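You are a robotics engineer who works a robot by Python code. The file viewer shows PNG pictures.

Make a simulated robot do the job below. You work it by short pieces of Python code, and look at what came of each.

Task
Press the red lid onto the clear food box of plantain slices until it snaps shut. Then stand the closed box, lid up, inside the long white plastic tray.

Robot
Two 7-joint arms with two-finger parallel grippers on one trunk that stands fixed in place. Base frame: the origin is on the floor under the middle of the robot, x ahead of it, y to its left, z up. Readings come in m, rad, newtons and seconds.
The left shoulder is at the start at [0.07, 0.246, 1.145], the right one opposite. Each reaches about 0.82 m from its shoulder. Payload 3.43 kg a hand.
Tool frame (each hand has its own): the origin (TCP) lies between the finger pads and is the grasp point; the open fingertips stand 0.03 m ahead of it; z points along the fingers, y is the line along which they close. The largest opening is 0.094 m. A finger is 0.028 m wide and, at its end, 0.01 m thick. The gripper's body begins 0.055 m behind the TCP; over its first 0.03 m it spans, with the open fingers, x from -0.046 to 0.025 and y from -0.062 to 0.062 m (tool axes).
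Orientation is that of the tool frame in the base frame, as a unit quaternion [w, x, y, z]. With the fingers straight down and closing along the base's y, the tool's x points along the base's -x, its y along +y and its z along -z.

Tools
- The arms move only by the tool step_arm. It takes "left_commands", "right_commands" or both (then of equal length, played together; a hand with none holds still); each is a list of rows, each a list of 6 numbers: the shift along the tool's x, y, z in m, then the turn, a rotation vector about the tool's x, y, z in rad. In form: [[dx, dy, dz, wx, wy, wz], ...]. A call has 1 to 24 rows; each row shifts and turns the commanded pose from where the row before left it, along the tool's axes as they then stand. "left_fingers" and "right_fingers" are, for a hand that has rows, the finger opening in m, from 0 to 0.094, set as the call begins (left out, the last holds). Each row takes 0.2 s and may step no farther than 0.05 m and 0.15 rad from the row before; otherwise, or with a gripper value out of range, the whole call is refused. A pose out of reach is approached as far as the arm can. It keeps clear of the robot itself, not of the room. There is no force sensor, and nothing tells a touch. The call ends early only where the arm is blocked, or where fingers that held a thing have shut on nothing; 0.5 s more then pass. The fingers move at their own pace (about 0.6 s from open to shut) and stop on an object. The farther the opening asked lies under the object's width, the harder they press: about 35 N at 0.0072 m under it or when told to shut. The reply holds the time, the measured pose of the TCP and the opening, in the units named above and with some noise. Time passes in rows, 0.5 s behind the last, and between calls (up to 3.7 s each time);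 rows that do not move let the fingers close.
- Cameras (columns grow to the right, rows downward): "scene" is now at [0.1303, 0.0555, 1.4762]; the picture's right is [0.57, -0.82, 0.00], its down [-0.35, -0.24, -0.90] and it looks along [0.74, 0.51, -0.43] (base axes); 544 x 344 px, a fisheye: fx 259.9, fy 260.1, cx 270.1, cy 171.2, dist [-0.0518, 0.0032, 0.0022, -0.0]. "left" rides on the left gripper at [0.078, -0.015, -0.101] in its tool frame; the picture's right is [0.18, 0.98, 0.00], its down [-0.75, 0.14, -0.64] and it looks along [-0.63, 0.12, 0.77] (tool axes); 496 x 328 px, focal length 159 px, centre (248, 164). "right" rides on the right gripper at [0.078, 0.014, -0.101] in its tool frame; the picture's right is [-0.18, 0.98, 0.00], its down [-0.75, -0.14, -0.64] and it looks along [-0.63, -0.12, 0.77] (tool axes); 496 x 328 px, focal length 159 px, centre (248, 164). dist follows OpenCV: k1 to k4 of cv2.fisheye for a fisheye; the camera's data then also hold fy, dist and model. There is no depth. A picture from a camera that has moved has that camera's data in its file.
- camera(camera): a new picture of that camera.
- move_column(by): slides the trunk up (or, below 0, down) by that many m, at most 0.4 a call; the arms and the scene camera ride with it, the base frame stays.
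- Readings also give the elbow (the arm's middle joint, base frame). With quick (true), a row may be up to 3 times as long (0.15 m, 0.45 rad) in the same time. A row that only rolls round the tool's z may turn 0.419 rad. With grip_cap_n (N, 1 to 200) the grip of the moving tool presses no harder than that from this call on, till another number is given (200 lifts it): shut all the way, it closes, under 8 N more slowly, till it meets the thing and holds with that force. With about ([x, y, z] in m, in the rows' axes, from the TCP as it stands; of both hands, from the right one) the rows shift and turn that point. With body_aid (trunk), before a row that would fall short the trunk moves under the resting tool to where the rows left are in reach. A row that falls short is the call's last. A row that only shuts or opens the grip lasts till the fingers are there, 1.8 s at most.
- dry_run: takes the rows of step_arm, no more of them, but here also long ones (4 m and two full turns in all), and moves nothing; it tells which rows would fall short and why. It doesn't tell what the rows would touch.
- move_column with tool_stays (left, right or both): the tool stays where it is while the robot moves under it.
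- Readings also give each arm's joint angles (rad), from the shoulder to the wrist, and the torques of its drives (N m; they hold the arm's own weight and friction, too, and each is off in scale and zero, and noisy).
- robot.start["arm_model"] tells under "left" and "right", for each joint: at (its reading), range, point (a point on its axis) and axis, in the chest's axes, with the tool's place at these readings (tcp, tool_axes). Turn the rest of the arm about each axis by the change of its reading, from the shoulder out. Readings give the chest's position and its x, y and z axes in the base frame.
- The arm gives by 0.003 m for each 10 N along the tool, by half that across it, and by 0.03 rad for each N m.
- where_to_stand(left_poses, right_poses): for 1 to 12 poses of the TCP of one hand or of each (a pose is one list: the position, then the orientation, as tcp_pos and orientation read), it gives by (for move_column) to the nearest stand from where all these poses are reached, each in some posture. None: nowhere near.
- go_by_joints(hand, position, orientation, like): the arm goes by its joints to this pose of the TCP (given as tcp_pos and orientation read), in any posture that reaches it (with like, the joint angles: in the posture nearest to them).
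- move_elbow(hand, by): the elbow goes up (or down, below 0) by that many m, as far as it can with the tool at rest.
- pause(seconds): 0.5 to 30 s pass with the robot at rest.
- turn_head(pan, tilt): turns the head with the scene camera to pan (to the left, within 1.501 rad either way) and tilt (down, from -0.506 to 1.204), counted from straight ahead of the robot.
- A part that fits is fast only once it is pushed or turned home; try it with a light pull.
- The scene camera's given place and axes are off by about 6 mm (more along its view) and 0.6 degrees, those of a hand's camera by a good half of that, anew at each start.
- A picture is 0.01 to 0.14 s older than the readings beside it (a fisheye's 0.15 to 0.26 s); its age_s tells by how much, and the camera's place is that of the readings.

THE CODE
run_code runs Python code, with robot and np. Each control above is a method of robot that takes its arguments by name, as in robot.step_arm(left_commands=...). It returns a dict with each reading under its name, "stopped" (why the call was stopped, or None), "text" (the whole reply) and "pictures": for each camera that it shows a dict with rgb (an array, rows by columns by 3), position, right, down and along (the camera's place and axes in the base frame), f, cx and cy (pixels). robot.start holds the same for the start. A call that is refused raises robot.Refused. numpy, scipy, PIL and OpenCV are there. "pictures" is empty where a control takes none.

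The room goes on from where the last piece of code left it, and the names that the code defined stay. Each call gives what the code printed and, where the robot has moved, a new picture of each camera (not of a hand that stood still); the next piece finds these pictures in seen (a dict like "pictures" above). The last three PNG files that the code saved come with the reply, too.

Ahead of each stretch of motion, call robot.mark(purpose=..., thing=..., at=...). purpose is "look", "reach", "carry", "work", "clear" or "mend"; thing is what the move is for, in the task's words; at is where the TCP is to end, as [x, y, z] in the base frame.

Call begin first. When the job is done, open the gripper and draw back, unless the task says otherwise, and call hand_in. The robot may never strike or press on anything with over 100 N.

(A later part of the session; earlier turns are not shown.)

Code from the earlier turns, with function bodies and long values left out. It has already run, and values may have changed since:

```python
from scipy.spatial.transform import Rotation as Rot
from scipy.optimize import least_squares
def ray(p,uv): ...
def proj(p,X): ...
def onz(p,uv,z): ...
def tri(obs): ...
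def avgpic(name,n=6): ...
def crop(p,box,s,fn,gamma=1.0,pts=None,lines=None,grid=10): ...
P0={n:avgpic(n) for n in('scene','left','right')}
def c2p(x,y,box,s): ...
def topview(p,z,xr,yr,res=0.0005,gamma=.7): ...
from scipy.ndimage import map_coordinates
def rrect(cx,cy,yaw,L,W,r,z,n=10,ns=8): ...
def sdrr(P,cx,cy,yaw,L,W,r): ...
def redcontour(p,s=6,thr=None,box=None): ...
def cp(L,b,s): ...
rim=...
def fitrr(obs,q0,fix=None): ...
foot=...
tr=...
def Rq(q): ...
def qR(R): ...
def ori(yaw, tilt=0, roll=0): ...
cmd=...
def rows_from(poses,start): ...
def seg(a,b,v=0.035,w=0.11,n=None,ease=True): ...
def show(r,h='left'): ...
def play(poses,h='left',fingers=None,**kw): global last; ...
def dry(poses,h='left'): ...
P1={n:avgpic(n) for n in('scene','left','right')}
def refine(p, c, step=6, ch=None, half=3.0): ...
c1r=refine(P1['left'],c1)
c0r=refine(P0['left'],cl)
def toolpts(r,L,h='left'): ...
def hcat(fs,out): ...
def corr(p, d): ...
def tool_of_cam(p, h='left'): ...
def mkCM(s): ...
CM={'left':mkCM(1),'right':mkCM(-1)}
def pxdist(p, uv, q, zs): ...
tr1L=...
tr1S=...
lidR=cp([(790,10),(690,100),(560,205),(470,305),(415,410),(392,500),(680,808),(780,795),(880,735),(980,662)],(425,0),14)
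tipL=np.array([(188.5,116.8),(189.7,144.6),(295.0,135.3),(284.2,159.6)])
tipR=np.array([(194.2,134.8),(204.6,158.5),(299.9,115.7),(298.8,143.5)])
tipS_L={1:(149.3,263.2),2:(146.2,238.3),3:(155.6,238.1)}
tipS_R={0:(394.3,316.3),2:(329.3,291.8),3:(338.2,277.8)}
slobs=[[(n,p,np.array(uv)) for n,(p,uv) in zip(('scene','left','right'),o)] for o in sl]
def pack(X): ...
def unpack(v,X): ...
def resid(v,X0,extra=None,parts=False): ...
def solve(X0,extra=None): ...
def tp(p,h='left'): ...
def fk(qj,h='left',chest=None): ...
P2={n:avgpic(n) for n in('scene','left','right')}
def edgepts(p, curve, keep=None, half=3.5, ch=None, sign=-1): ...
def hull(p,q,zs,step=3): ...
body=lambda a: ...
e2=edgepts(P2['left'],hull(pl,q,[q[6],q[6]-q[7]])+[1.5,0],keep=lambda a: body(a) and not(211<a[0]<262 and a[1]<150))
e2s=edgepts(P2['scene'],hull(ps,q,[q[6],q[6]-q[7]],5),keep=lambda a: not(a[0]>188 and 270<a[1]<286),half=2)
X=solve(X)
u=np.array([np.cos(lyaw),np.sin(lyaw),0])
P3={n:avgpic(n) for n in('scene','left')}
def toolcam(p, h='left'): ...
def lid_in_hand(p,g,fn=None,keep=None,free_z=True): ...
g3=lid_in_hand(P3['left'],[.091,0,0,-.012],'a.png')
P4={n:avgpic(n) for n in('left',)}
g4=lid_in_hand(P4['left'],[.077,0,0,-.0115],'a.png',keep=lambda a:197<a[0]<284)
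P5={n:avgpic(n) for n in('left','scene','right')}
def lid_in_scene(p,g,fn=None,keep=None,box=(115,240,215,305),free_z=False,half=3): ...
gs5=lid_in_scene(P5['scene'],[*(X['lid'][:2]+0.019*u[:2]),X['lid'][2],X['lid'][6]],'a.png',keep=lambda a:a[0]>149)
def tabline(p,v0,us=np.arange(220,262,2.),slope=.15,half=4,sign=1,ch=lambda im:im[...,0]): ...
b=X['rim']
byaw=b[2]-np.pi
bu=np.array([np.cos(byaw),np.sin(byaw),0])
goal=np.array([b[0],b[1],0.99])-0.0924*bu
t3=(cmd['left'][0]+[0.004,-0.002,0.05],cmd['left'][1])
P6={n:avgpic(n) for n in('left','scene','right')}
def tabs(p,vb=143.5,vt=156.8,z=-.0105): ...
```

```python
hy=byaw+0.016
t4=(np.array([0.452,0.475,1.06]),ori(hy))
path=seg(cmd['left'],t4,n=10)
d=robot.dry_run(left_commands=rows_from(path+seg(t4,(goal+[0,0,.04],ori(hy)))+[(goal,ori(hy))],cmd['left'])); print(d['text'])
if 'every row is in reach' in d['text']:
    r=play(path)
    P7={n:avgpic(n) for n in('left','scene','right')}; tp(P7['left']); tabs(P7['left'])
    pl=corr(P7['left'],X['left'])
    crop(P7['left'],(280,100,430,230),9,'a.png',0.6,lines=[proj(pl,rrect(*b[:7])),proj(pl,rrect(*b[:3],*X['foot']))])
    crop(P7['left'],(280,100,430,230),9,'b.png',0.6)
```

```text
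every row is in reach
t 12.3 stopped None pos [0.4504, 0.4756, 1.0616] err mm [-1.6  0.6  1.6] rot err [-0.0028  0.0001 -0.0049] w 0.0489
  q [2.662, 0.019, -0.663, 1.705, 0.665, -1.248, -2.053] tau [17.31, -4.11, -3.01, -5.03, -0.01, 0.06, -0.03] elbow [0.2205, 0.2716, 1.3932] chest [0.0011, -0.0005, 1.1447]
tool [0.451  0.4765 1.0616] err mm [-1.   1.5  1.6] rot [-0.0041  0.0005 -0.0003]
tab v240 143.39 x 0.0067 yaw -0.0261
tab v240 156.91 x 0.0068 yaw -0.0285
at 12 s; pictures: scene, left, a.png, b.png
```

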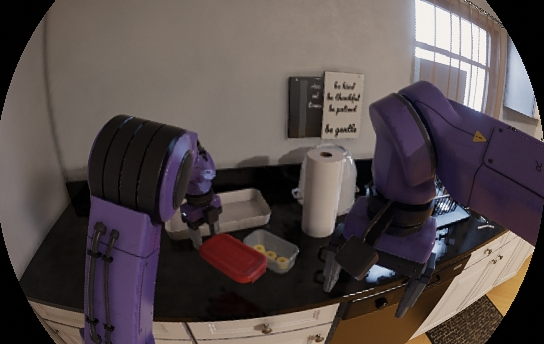

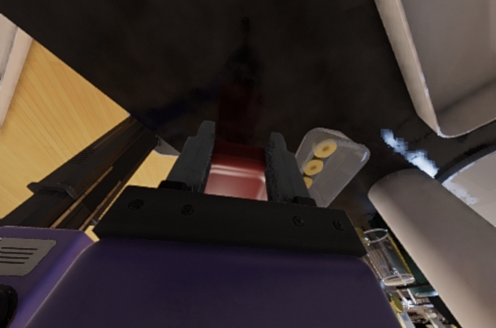

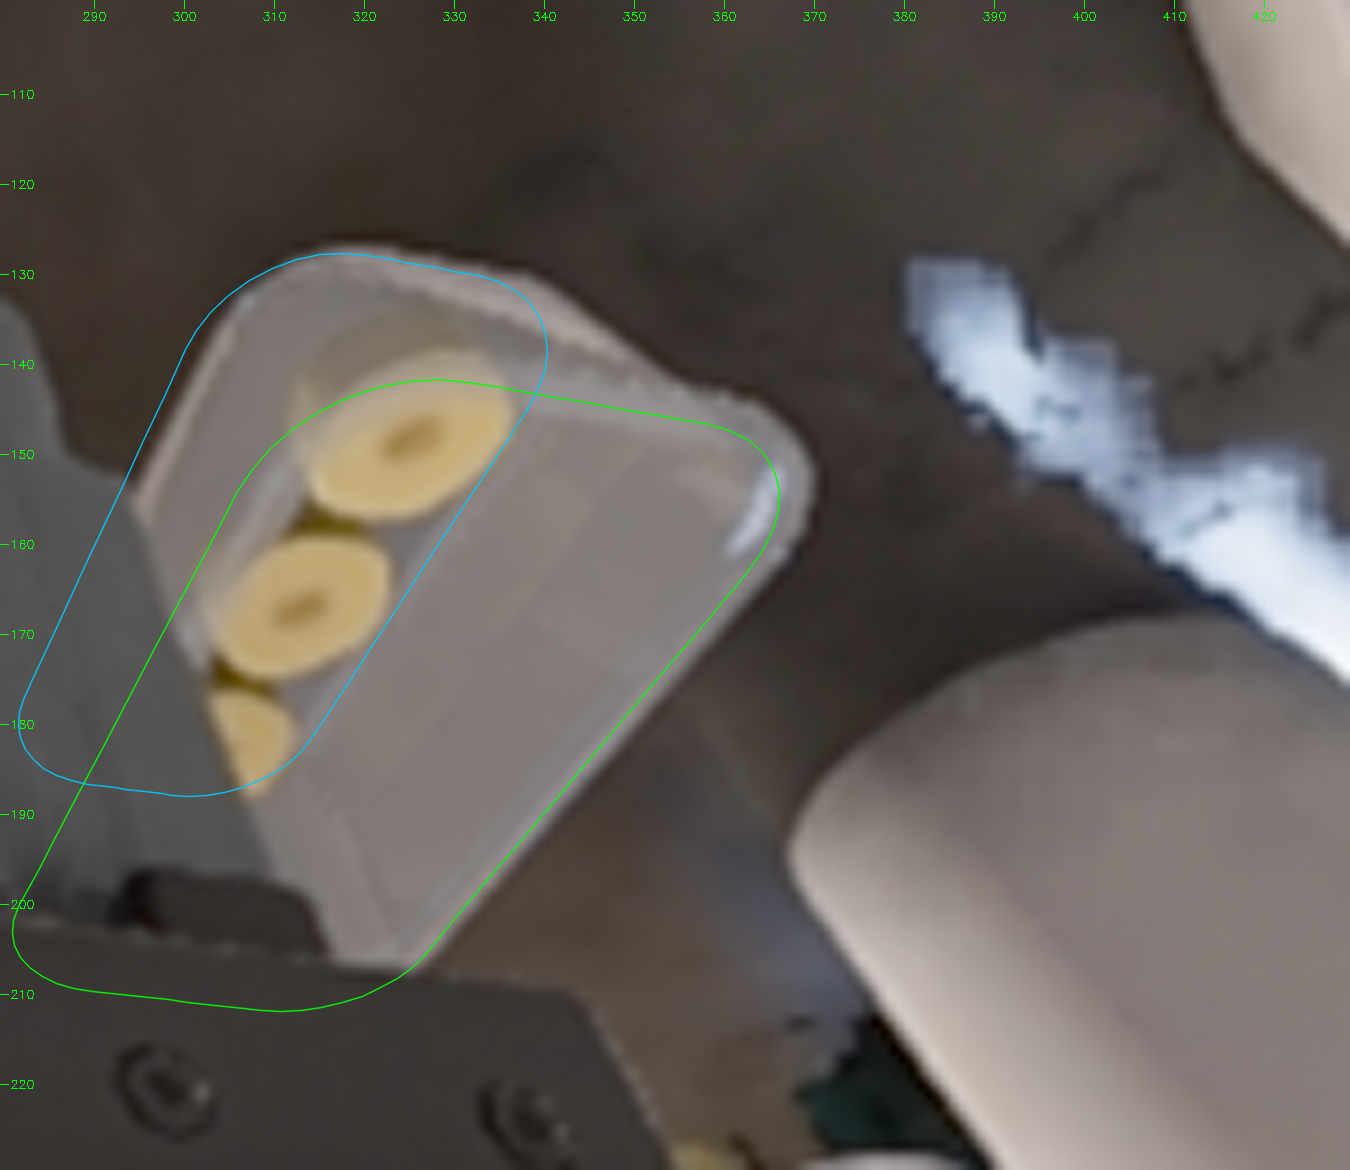

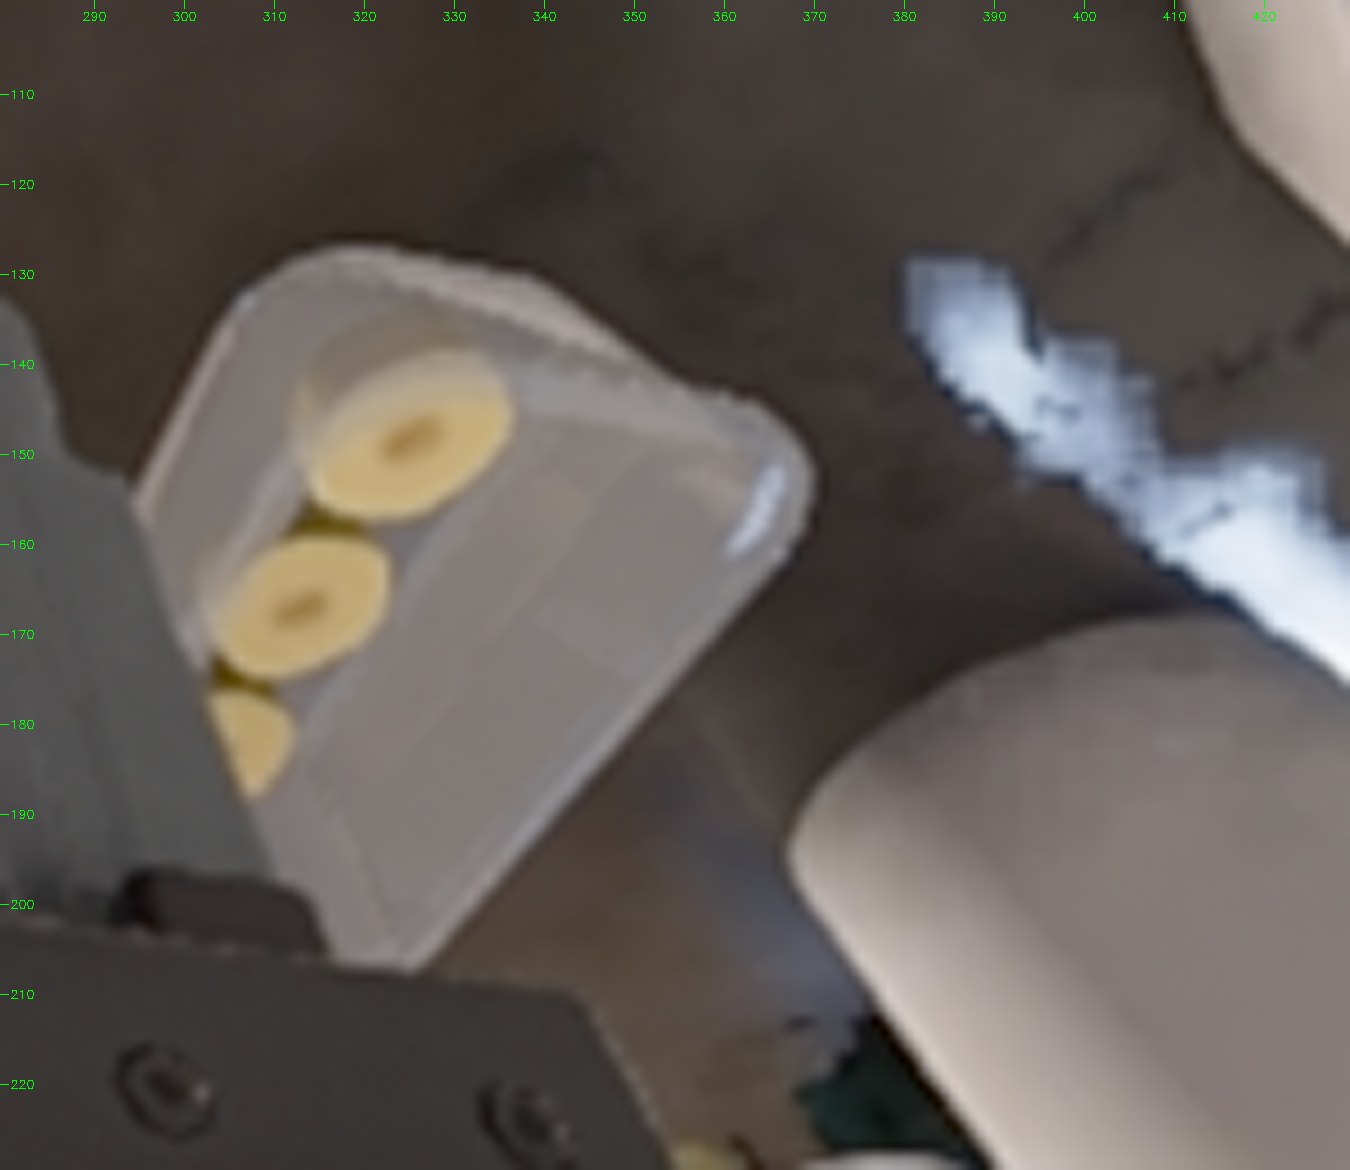

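```python
rim7=cp([(705,391),(750,402),(785,422),(808,455),(815,490),(806,535),(785,566),(720,638),(640,726),(560,814),(480,902),(425,963)],(280,100),9)
rim7b=cp([(540,365),(600,376),(660,386),(232,488),(200,555),(290,412)],(280,100),9)
foot7=cp([(140,472),(180,388),(215,322),(250,283),(300,253),(350,243),(400,247),(470,262),(520,272)],(280,100),9)
sl7=cp([(413,441),(301,610)],(280,100),9)
HV={'0':P0,'1':P1,'2':P2,'3':P3,'5':P5,'6':P6,'7':P7}
def handpose(X,k):
    a,R=tool_of_cam(HV[k]['left']); d=X['v'+k]; return a+d[:3],Rot.from_rotvec(d[3:])*R
def cam(X,n,k):
    if n!='left': return corr(P1[n],X[n])
    a,R=handpose(X,k); o=dict(HV[k]['left']); o['position']=a+R.apply(CM['left'][0]); o['right'],o['down'],o['along']=(R.as_matrix()@CM['left'][1]).T
    return corr(o,X['left'])
FF=Rot.from_matrix(np.diag([-1,1,-1.]))
def camin(p,a,R):
    o=dict(p); Ri=R.inv(); o['position']=Ri.apply(p['position']-a)
    for k in('right','down','along'): o[k]=Ri.apply(p[k])
    return o
redch=lambda im:im[...,0]-0.5*im[...,1]
Y={k:np.array(v) for k,v in X.items()}
for k in HV: Y['v'+k]=np.zeros(6)
Y['inh']=np.array([0.0068,0.0,-0.018,-0.0105]); Y['rimh']=np.array([.004])
def inhq(X):
    g=X['inh'];L=X['lid']; return np.r_[g[0]+L[3]/2*np.cos(g[2]),g[1]+L[3]/2*np.sin(g[2]),g[2],L[3:6],g[3],L[7]]
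def heldcam(X,n,k): a,R=handpose(X,k); return camin(cam(X,n,k),a,R*FF)
def heldedges(X,n,k,keep=None,half=3):
    q=inhq(X); pc=heldcam(X,n,k)
    kp=lambda a: onz(pc,a,q[6]-.007)[0,0]>0.035 and 1<a[0]<HV[k][n]['rgb'].shape[1]-3 and a[1]>2 and not(onz(pc,a,q[6]-q[7])[0,0]>q[0]+q[3]/2-.003) and (keep is None or keep(a))
    return edgepts(HV[k][n],hull(pc,q,[q[6],q[6]-q[7]],5),keep=kp,half=half,ch=redch)
e3=edgepts(P3['left'],hull(toolcam(P3['left']),[*g3[:3],*X['lid'][3:6]],[g3[3],g3[3]-.015],4),keep=lambda a: body(a) and not(210<a[0]<271 and a[1]<160),half=2,ch=redch)
OB=[('lid','left','0',c0r[::8]),('lid','left','1',c1r[::8]),('lid','scene','2',e2s),('lid','right','0',lidR),('lid','left','2',e2),('lid','left','3',e3)]
OB+=[('rim',n,'0',rim[n]) for n in rim]+[('foot',n,'0',foot[n]) for n in rim]+[('rim','left','7',np.vstack([rim7,rim7b])),('foot','left','7',foot7)]
OB+=[('tray','left','0',tr['left']),('tray','right','0',tr['right']),('tray','left','1',tr1L),('tray','scene','1',tr1S)]
OB+=[('held','scene',k,heldedges(Y,'scene',k)) for k in '567']
SL=[(j,n,'0',uv) for j,o in enumerate(slobs) for n,p,uv in o]+[(0,'left','7',sl7[0]),(1,'left','7',sl7[1])]
def resid(v,X0,extra=None,parts=False):
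    X=unpack(v,X0); R={}; B=dict(zip(('left','right','scene'),X['bias']))
    R['prior']=np.r_[X['left']/([.0035]*3+[.006]*3),X['right']/([.0035]*3+[.006]*3),X['scene']/([.005,.005,.008]+[.01]*3),(X['fin']-[.0475,.03,.014])/[.001,.001,.0005],X['bias']/.25,(X['rimh']-.004)/.002,(X['inh']-[0.0068,0,-.018,-.0105])/[.0007,.0004,.005,.0008]]
    R['vprior']=np.concatenate([X['v'+k]/([.0012]*3+[.003]*3) for k in HV])
    g,t,w=X['fin']; T=np.array([(sx*w,sy*g,t) for sy in(-1,1) for sx in(1,-1)])
    C={}
    def cc(n,k):
        key=(n,k if n=='left' else 0)
        if key not in C: C[key]=cam(X,n,k)
        return C[key]
    for h,tp_,ts in(('left',tipL,tipS_L),('right',tipR,tipS_R)):
        p0,R0=handpose(X,'1') if h=='left' else tool_of_cam(P1[h],h); W=p0+R0.apply(T)
        R['tip'+h]=(proj(cc(h,'1'),W)-tp_).ravel()/.4
        R['tipS'+h]=(proj(cc('scene','1'),W[list(ts)])-np.array(list(ts.values()))).ravel()/(.6 if h=='left' else 1.)
    for kind,n,k,uv in OB:
        p=cc(n,k)
        if kind=='lid': q=X[kind]; zs=np.linspace(q[6],q[6]-q[7],3)
        elif kind=='held': q=inhq(X); zs=[q[6],q[6]-q[7]]; a,Rr=handpose(X,k); p=camin(p,a,Rr*FF)
        elif kind=='foot': q=np.r_[X['rim'][:3],X[kind]]; zs=[q[6]]
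        elif kind=='rim': q=X[kind]; zs=[q[6],q[6]-X['rimh'][0]]
        else: q=X[kind]; zs=[q[6]]
        R[kind+n+k]=(pxdist(p,uv,q,zs)-B[n])/(0.7 if kind=='tray' else .5)
    R['sl']=np.concatenate([proj(cc(n,k),[*X['sl'][2*j:2*j+2],X['sl'][6]])[0]-uv for j,n,k,uv in SL])/.3
    return R if parts else np.concatenate(list(R.values()))
import time;t0=time.time()
Y=solve(Y);print(time.time()-t0)
b=Y['rim']; pl=cam(Y,'left','7')
crop(P7['left'],(280,110,390,220),9,'a.png',0.6,lines=[proj(pl,rrect(*b[:7])),proj(pl,rrect(*b[:3],*Y['foot'])),proj(pl,rrect(*b[:6],b[6]-Y['rimh'][0]))])
qh=inhq(Y)
crop(P7['scene'],(185,215,305,295),10,'b.png',0.6,lines=[proj(heldcam(Y,'scene','7'),rrect(*qh[:6],z)) for z in(qh[6],qh[6]-qh[7])]+[proj(cam(Y,'scene','7'),rrect(*b[:7]))],pts=OB[-1][3])
crop(P7['right'],(335,60,496,175),8,'c.png',0.6,lines=[proj(heldcam(Y,'right','7'),rrect(*qh[:6],z)) for z in(qh[6],qh[6]-qh[7])]+[proj(cam(Y,'right','7'),rrect(*b[:7]))])
```

```text
left [ 0.0052 -0.0008  0.0009  0.0016  0.0072 -0.0002] +- [0.0007 0.0008 0.001  0.0032 0.004  0.0026]
right [-0.0003  0.0001  0.0003  0.0012  0.0033  0.0065] +- [0.0005 0.0007 0.0013 0.0031 0.0025 0.0017]
scene [ 0.0016 -0.0046 -0.0058 -0.0043 -0.0025 -0.0009] +- [0.002  0.002  0.0018 0.003  0.0032 0.0024]
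lid [ 0.3254  0.5662 -0.787   0.1705  0.0982  0.0308  0.9401  0.0156] +- [0.0008 0.0008 0.0047 0.0009 0.0007 0.0007 0.0013 0.0007]
rim [0.5937 0.3745 1.5024 0.1628 0.0951 0.0269 0.9744] +- [0.0014 0.0012 0.0086 0.0016 0.0017 0.0017 0.0016]
foot [0.148  0.0746 0.0239 0.9182] +- [0.0027 0.0034 0.002  0.0031]
tray [ 0.647   0.6555 -0.6302  0.379   0.2004  0.032   0.968 ] +- [0.0025 0.0023 0.0066 0.0022 0.0024 0.0022 0.0022]
sl [0.5976 0.4194 0.5939 0.3748 0.5915 0.3307 0.9357] +- [0.0014 0.0012 0.0014 0.0012 0.0015 0.0012 0.0016]
fin [0.0477 0.0297 0.0142] +- [0.0004 0.0009 0.0002]
bias [0.1251 0.1236 0.0045] +- [0.166  0.1598 0.1141]
v0 [ 0.0002  0.0004 -0.0003  0.0023 -0.0001 -0.0004] +- [0.0009 0.001  0.0008 0.0031 0.0026 0.0023]
v1 [ 0.0004  0.0003  0.0006  0.0023 -0.0001 -0.0005] +- [0.0006 0.0008 0.0007 0.0034 0.0025 0.0026]
v2 [-0.     -0.0013  0.0001 -0.0004  0.0004  0.0001] +- [0.0007 0.0009 0.0008 0.003  0.003  0.0029]
v3 [ 0.0003  0.0009 -0.0004  0.0001 -0.     -0.    ] +- [0.0007 0.0009 0.0008 0.003  0.0029 0.0029]
v5 [-0.0003  0.0002 -0.0002 -0.0002  0.0004  0.    ] +- [0.0009 0.001  0.001  0.003  0.003  0.0029]
v6 [ 0.     -0.0003 -0.0004 -0.      0.0004 -0.0002] +- [0.0009 0.001  0.001  0.0029 0.0029 0.0029]
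v7 [-0.0011 -0.0009 -0.0005 -0.0026  0.0006  0.0012] +- [0.001  0.001  0.001  0.004  0.0027 0.0031]
inh [ 0.007  -0.0001 -0.0131 -0.0107] +- [0.0007 0.0004 0.0055 0.0008]
rimh [0.0038] +- [0.0014]
{'prior': 0.56, 'vprior': 0.4, 'tipleft': 0.62, 'tipSleft': 0.79, 'tipright': 0.57, 'tipSright': 0.33, 'lidleft0': 0.29, 'lidleft1': 0.34, 'lidscene2': 0.41, 'lidright0': 1.1, 'lidleft2': 0.71, 'lidleft3': 0.44, 'rimscene0': 0.35, 'rimleft0': 0.6, 'rimright0': 0.46, 'footscene0': 0.38, 'footleft0': 0.27, 'footright0': 0.25, 'rimleft7': 0.44, 'footleft7': 0.23, 'trayleft0': 0.7, 'trayright0': 0.6, 'trayleft1': 0.52, 'trayscene1': 0.54, 'heldscene5': 0.27, 'heldscene6': 0.22, 'heldscene7': 1.9, 'sl': 0.45}
9.659858465194702
at 12 s; pictures: a.png, b.png, c.png
```

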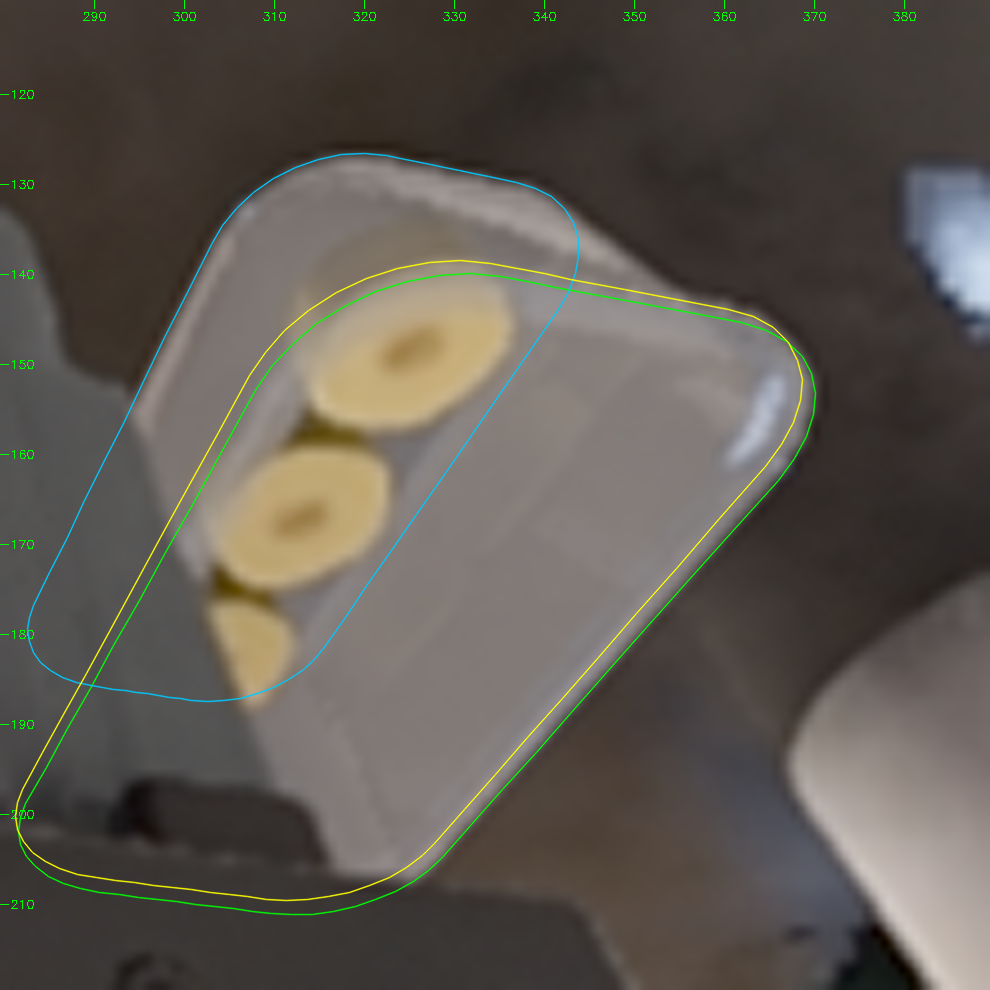

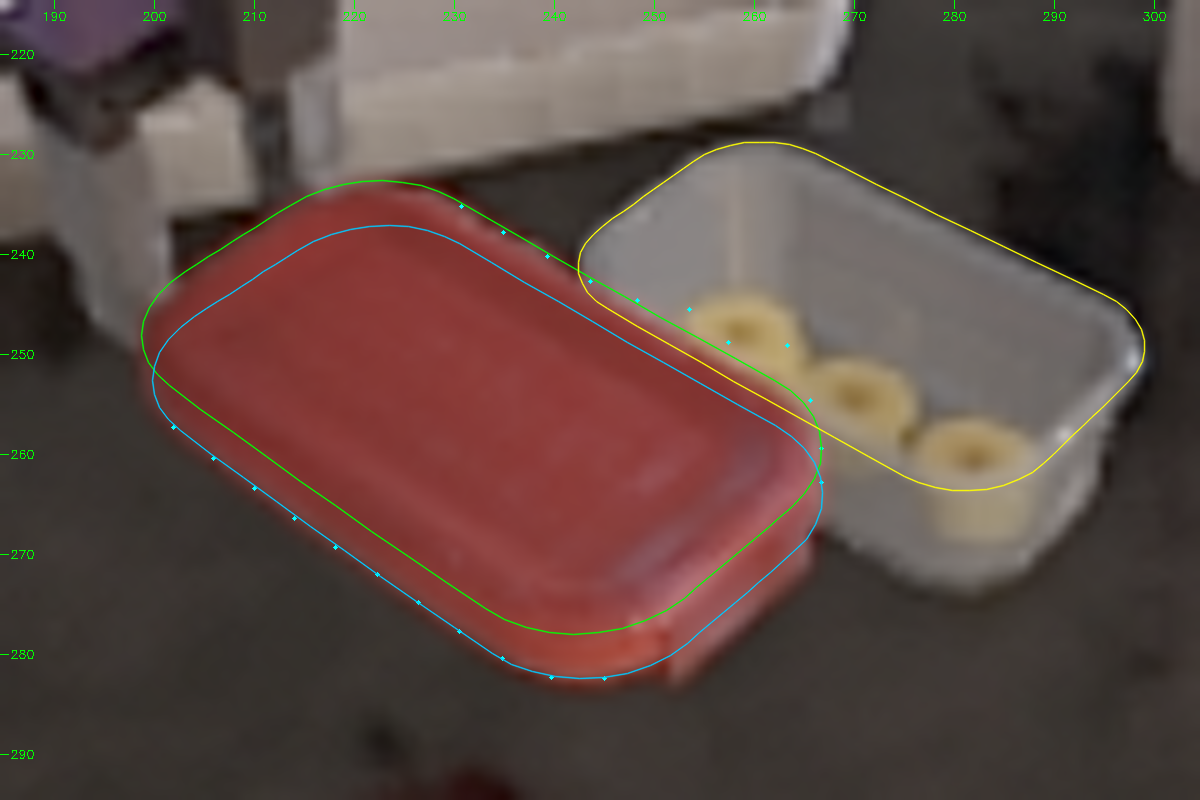

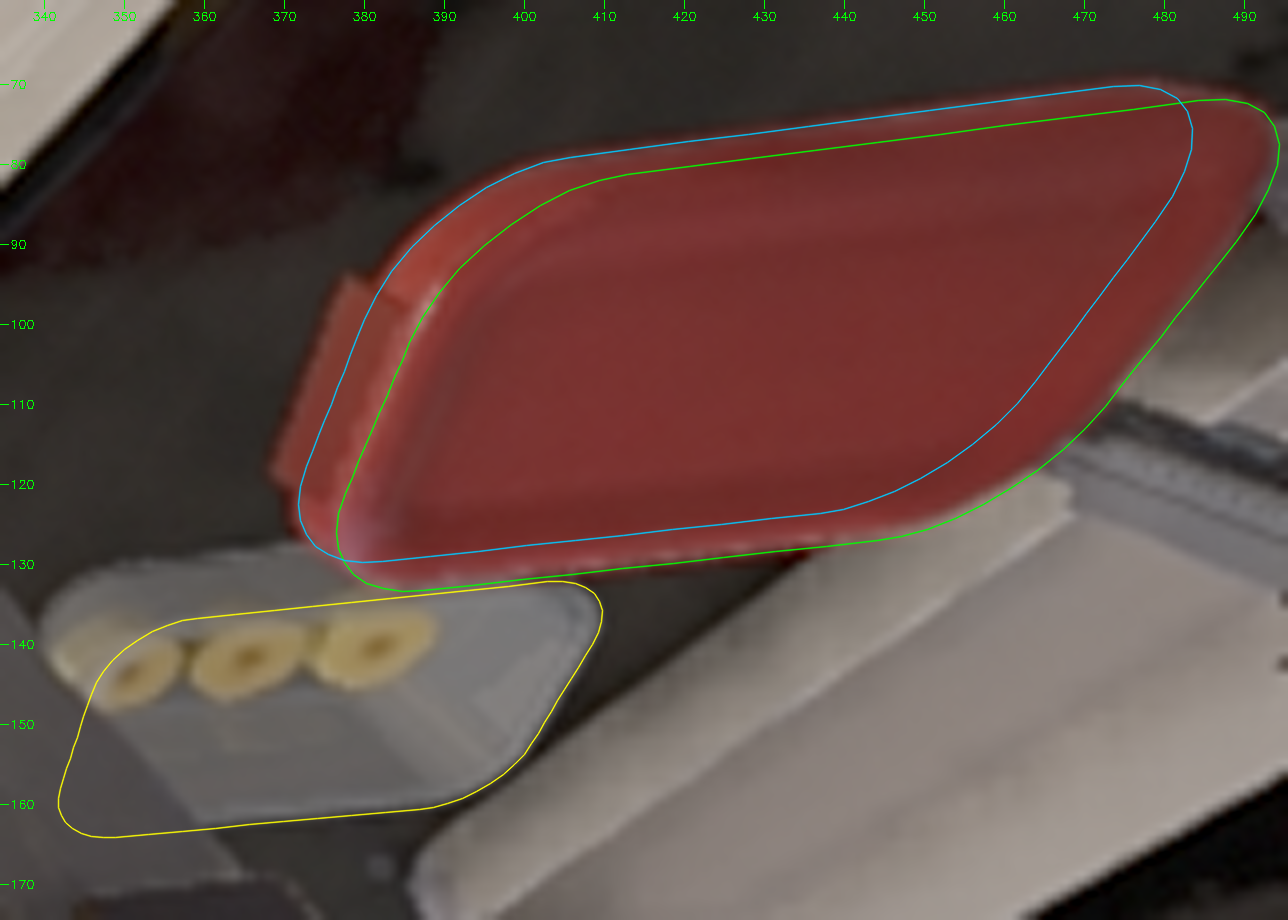

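```python
def seat_pose(Y,z):
    b=Y['rim']; qh=inhq(Y); hy=b[2]-np.pi-qh[2]
    return np.array([b[0],b[1],z])-Rot.from_euler('z',hy).apply([qh[0],qh[1],0]),hy
p,hy=seat_pose(Y,1.025); print(p,hy)
a0=cmd['left']; path=seg(a0,(p,ori(hy)),n=7)
tt=[np.linalg.norm((pp-a0[0])[:2])/np.linalg.norm((p-a0[0])[:2]) for pp,_ in path]
path=[(np.array([pp[0],pp[1],a0[0][2]+(p[2]-a0[0][2])*t**2]),R) for (pp,R),t in zip(path,tt)]
r=play(path)
P8={n:avgpic(n,8) for n in('left','scene','right')}; tp(P8['left']); tabs(P8['left'])
HV['8']=P8; Y['v8']=np.zeros(6)
def overlay(k,raw=False):
    b=Y['rim']; qh=inhq(Y); P=HV[k]
    for n,box,s,fn in(('left',(180,100,300,190),11,'a.png'),('scene',(225,200,315,280),13,'b.png'),('right',(335,115,445,185),12,'c.png')):
        L=[proj(heldcam(Y,n,k),rrect(*qh[:6],z)) for z in(qh[6],qh[6]-qh[7])]+[proj(cam(Y,n,k),rrect(*b[:7])),proj(cam(Y,n,k),rrect(*b[:3],*Y['foot']))]
        crop(P[n],box,s,fn,0.6,lines=None if raw else L)
overlay('8')
```

```text
[0.59991805 0.46652977 1.025     ] -1.6260316062088194
t 14.3 stopped None pos [0.5987, 0.4667, 1.0247] err mm [-1.2  0.2 -0.3] rot err [-0.0015 -0.0042  0.0015] w 0.0489
  q [2.211, 0.162, -0.499, 1.005, 0.75, -1.478, -1.735] tau [23.87, -3.13, -2.92, -5.28, 0.0, 0.11, -0.04] elbow [0.3148, 0.3073, 1.2949] chest [0.0009, -0.0005, 1.1454]
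tool [0.5992 0.4669 1.026 ] err mm [-0.7  0.4  1. ] rot [-0.0009 -0.0024  0.0011]
tab v240 144.14 x 0.0076 yaw -0.0249
tab v240 156.69 x 0.0066 yaw -0.0204
at 14 s; pictures: scene, left, a.png, b.png, c.png
```

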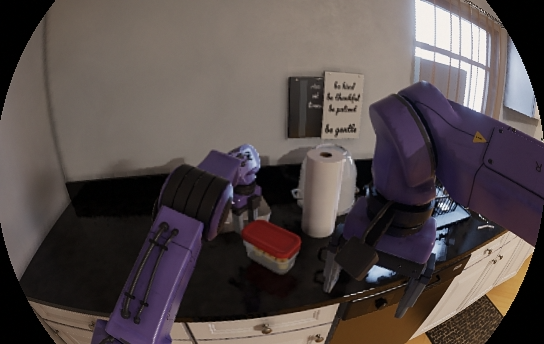

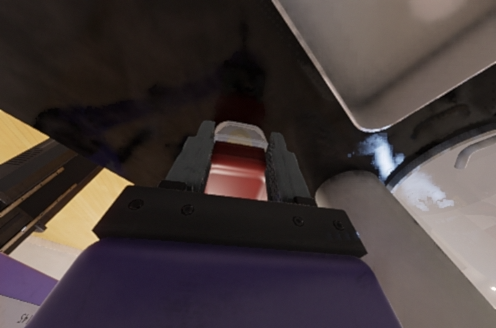

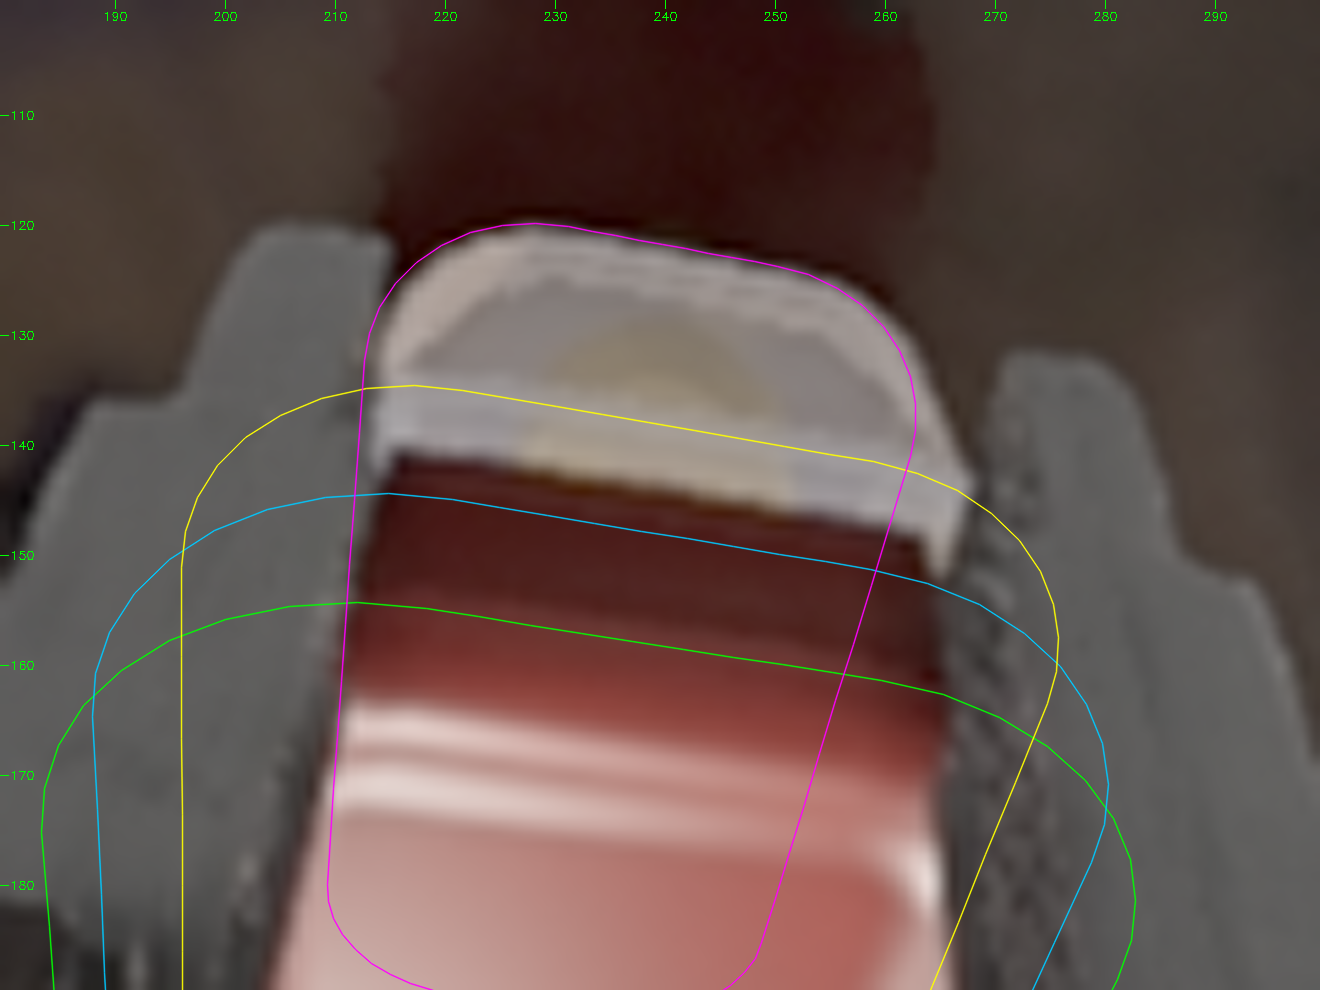

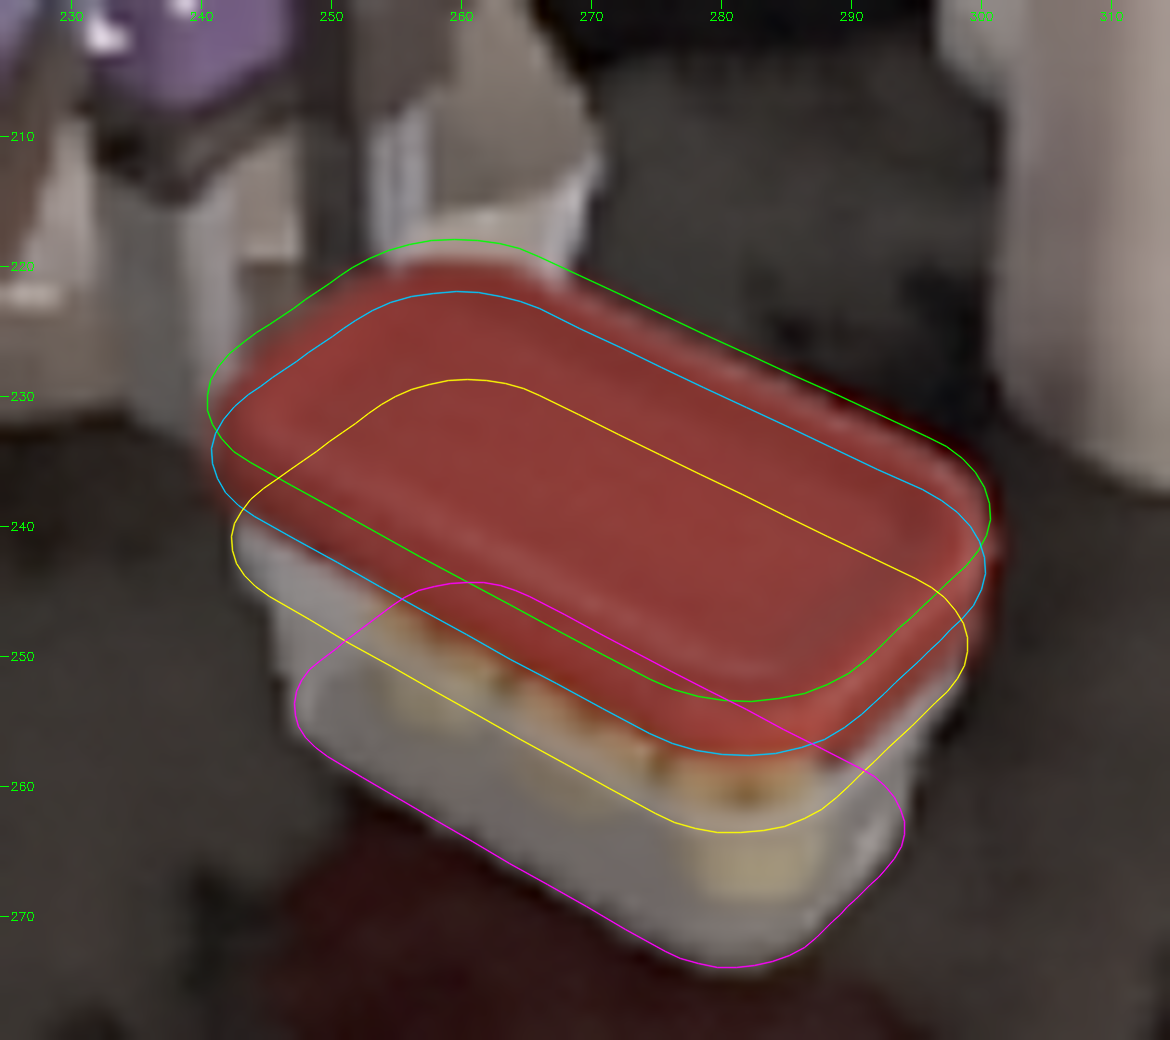

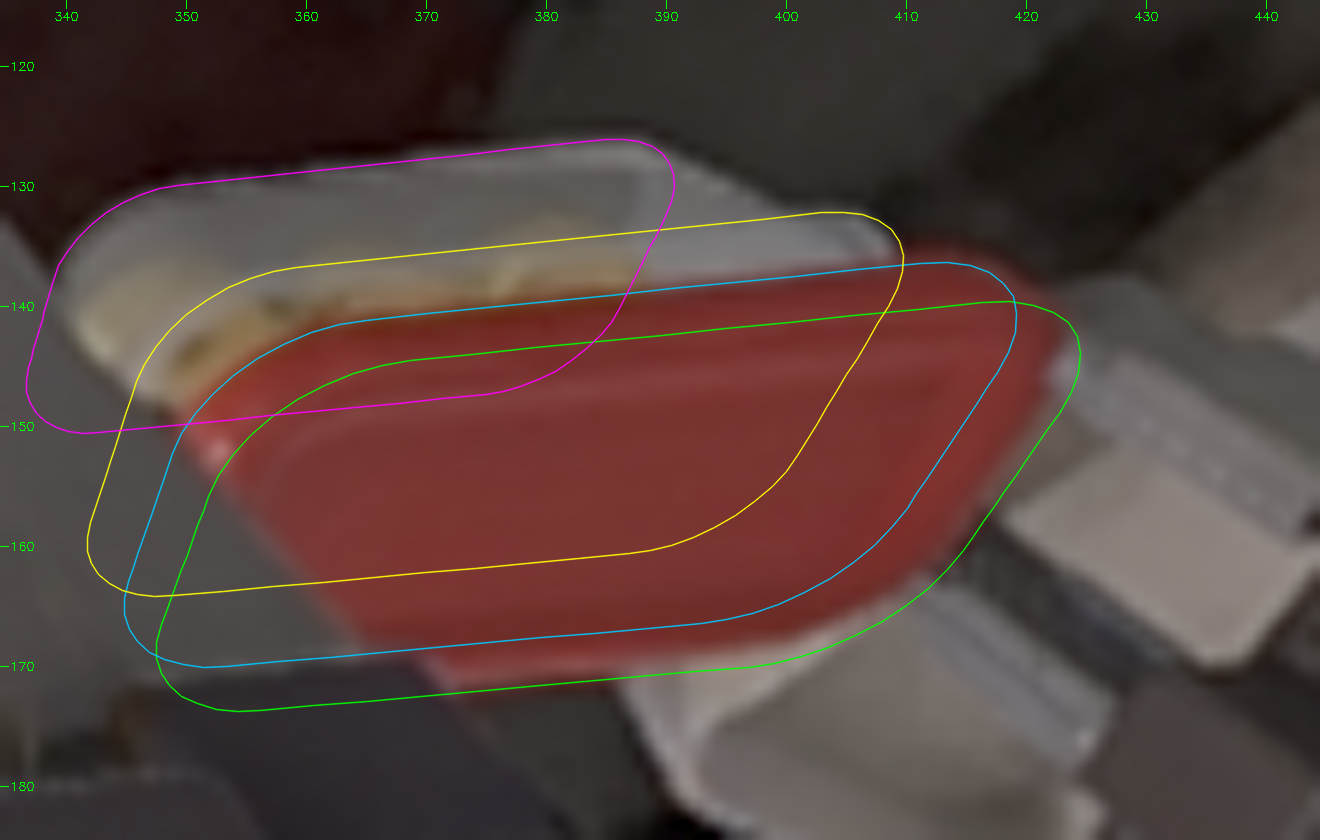

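```python
crop(P8['left'],(205,112,277,160),20,'a.png',0.9,grid=5)
crop(P8['scene'],(232,210,308,278),16,'b.png',0.7,grid=5)
crop(P8['right'],(338,122,430,178),16,'c.png',0.7,grid=5)
```

```text
at 14 s; pictures: a.png, b.png, c.png
```

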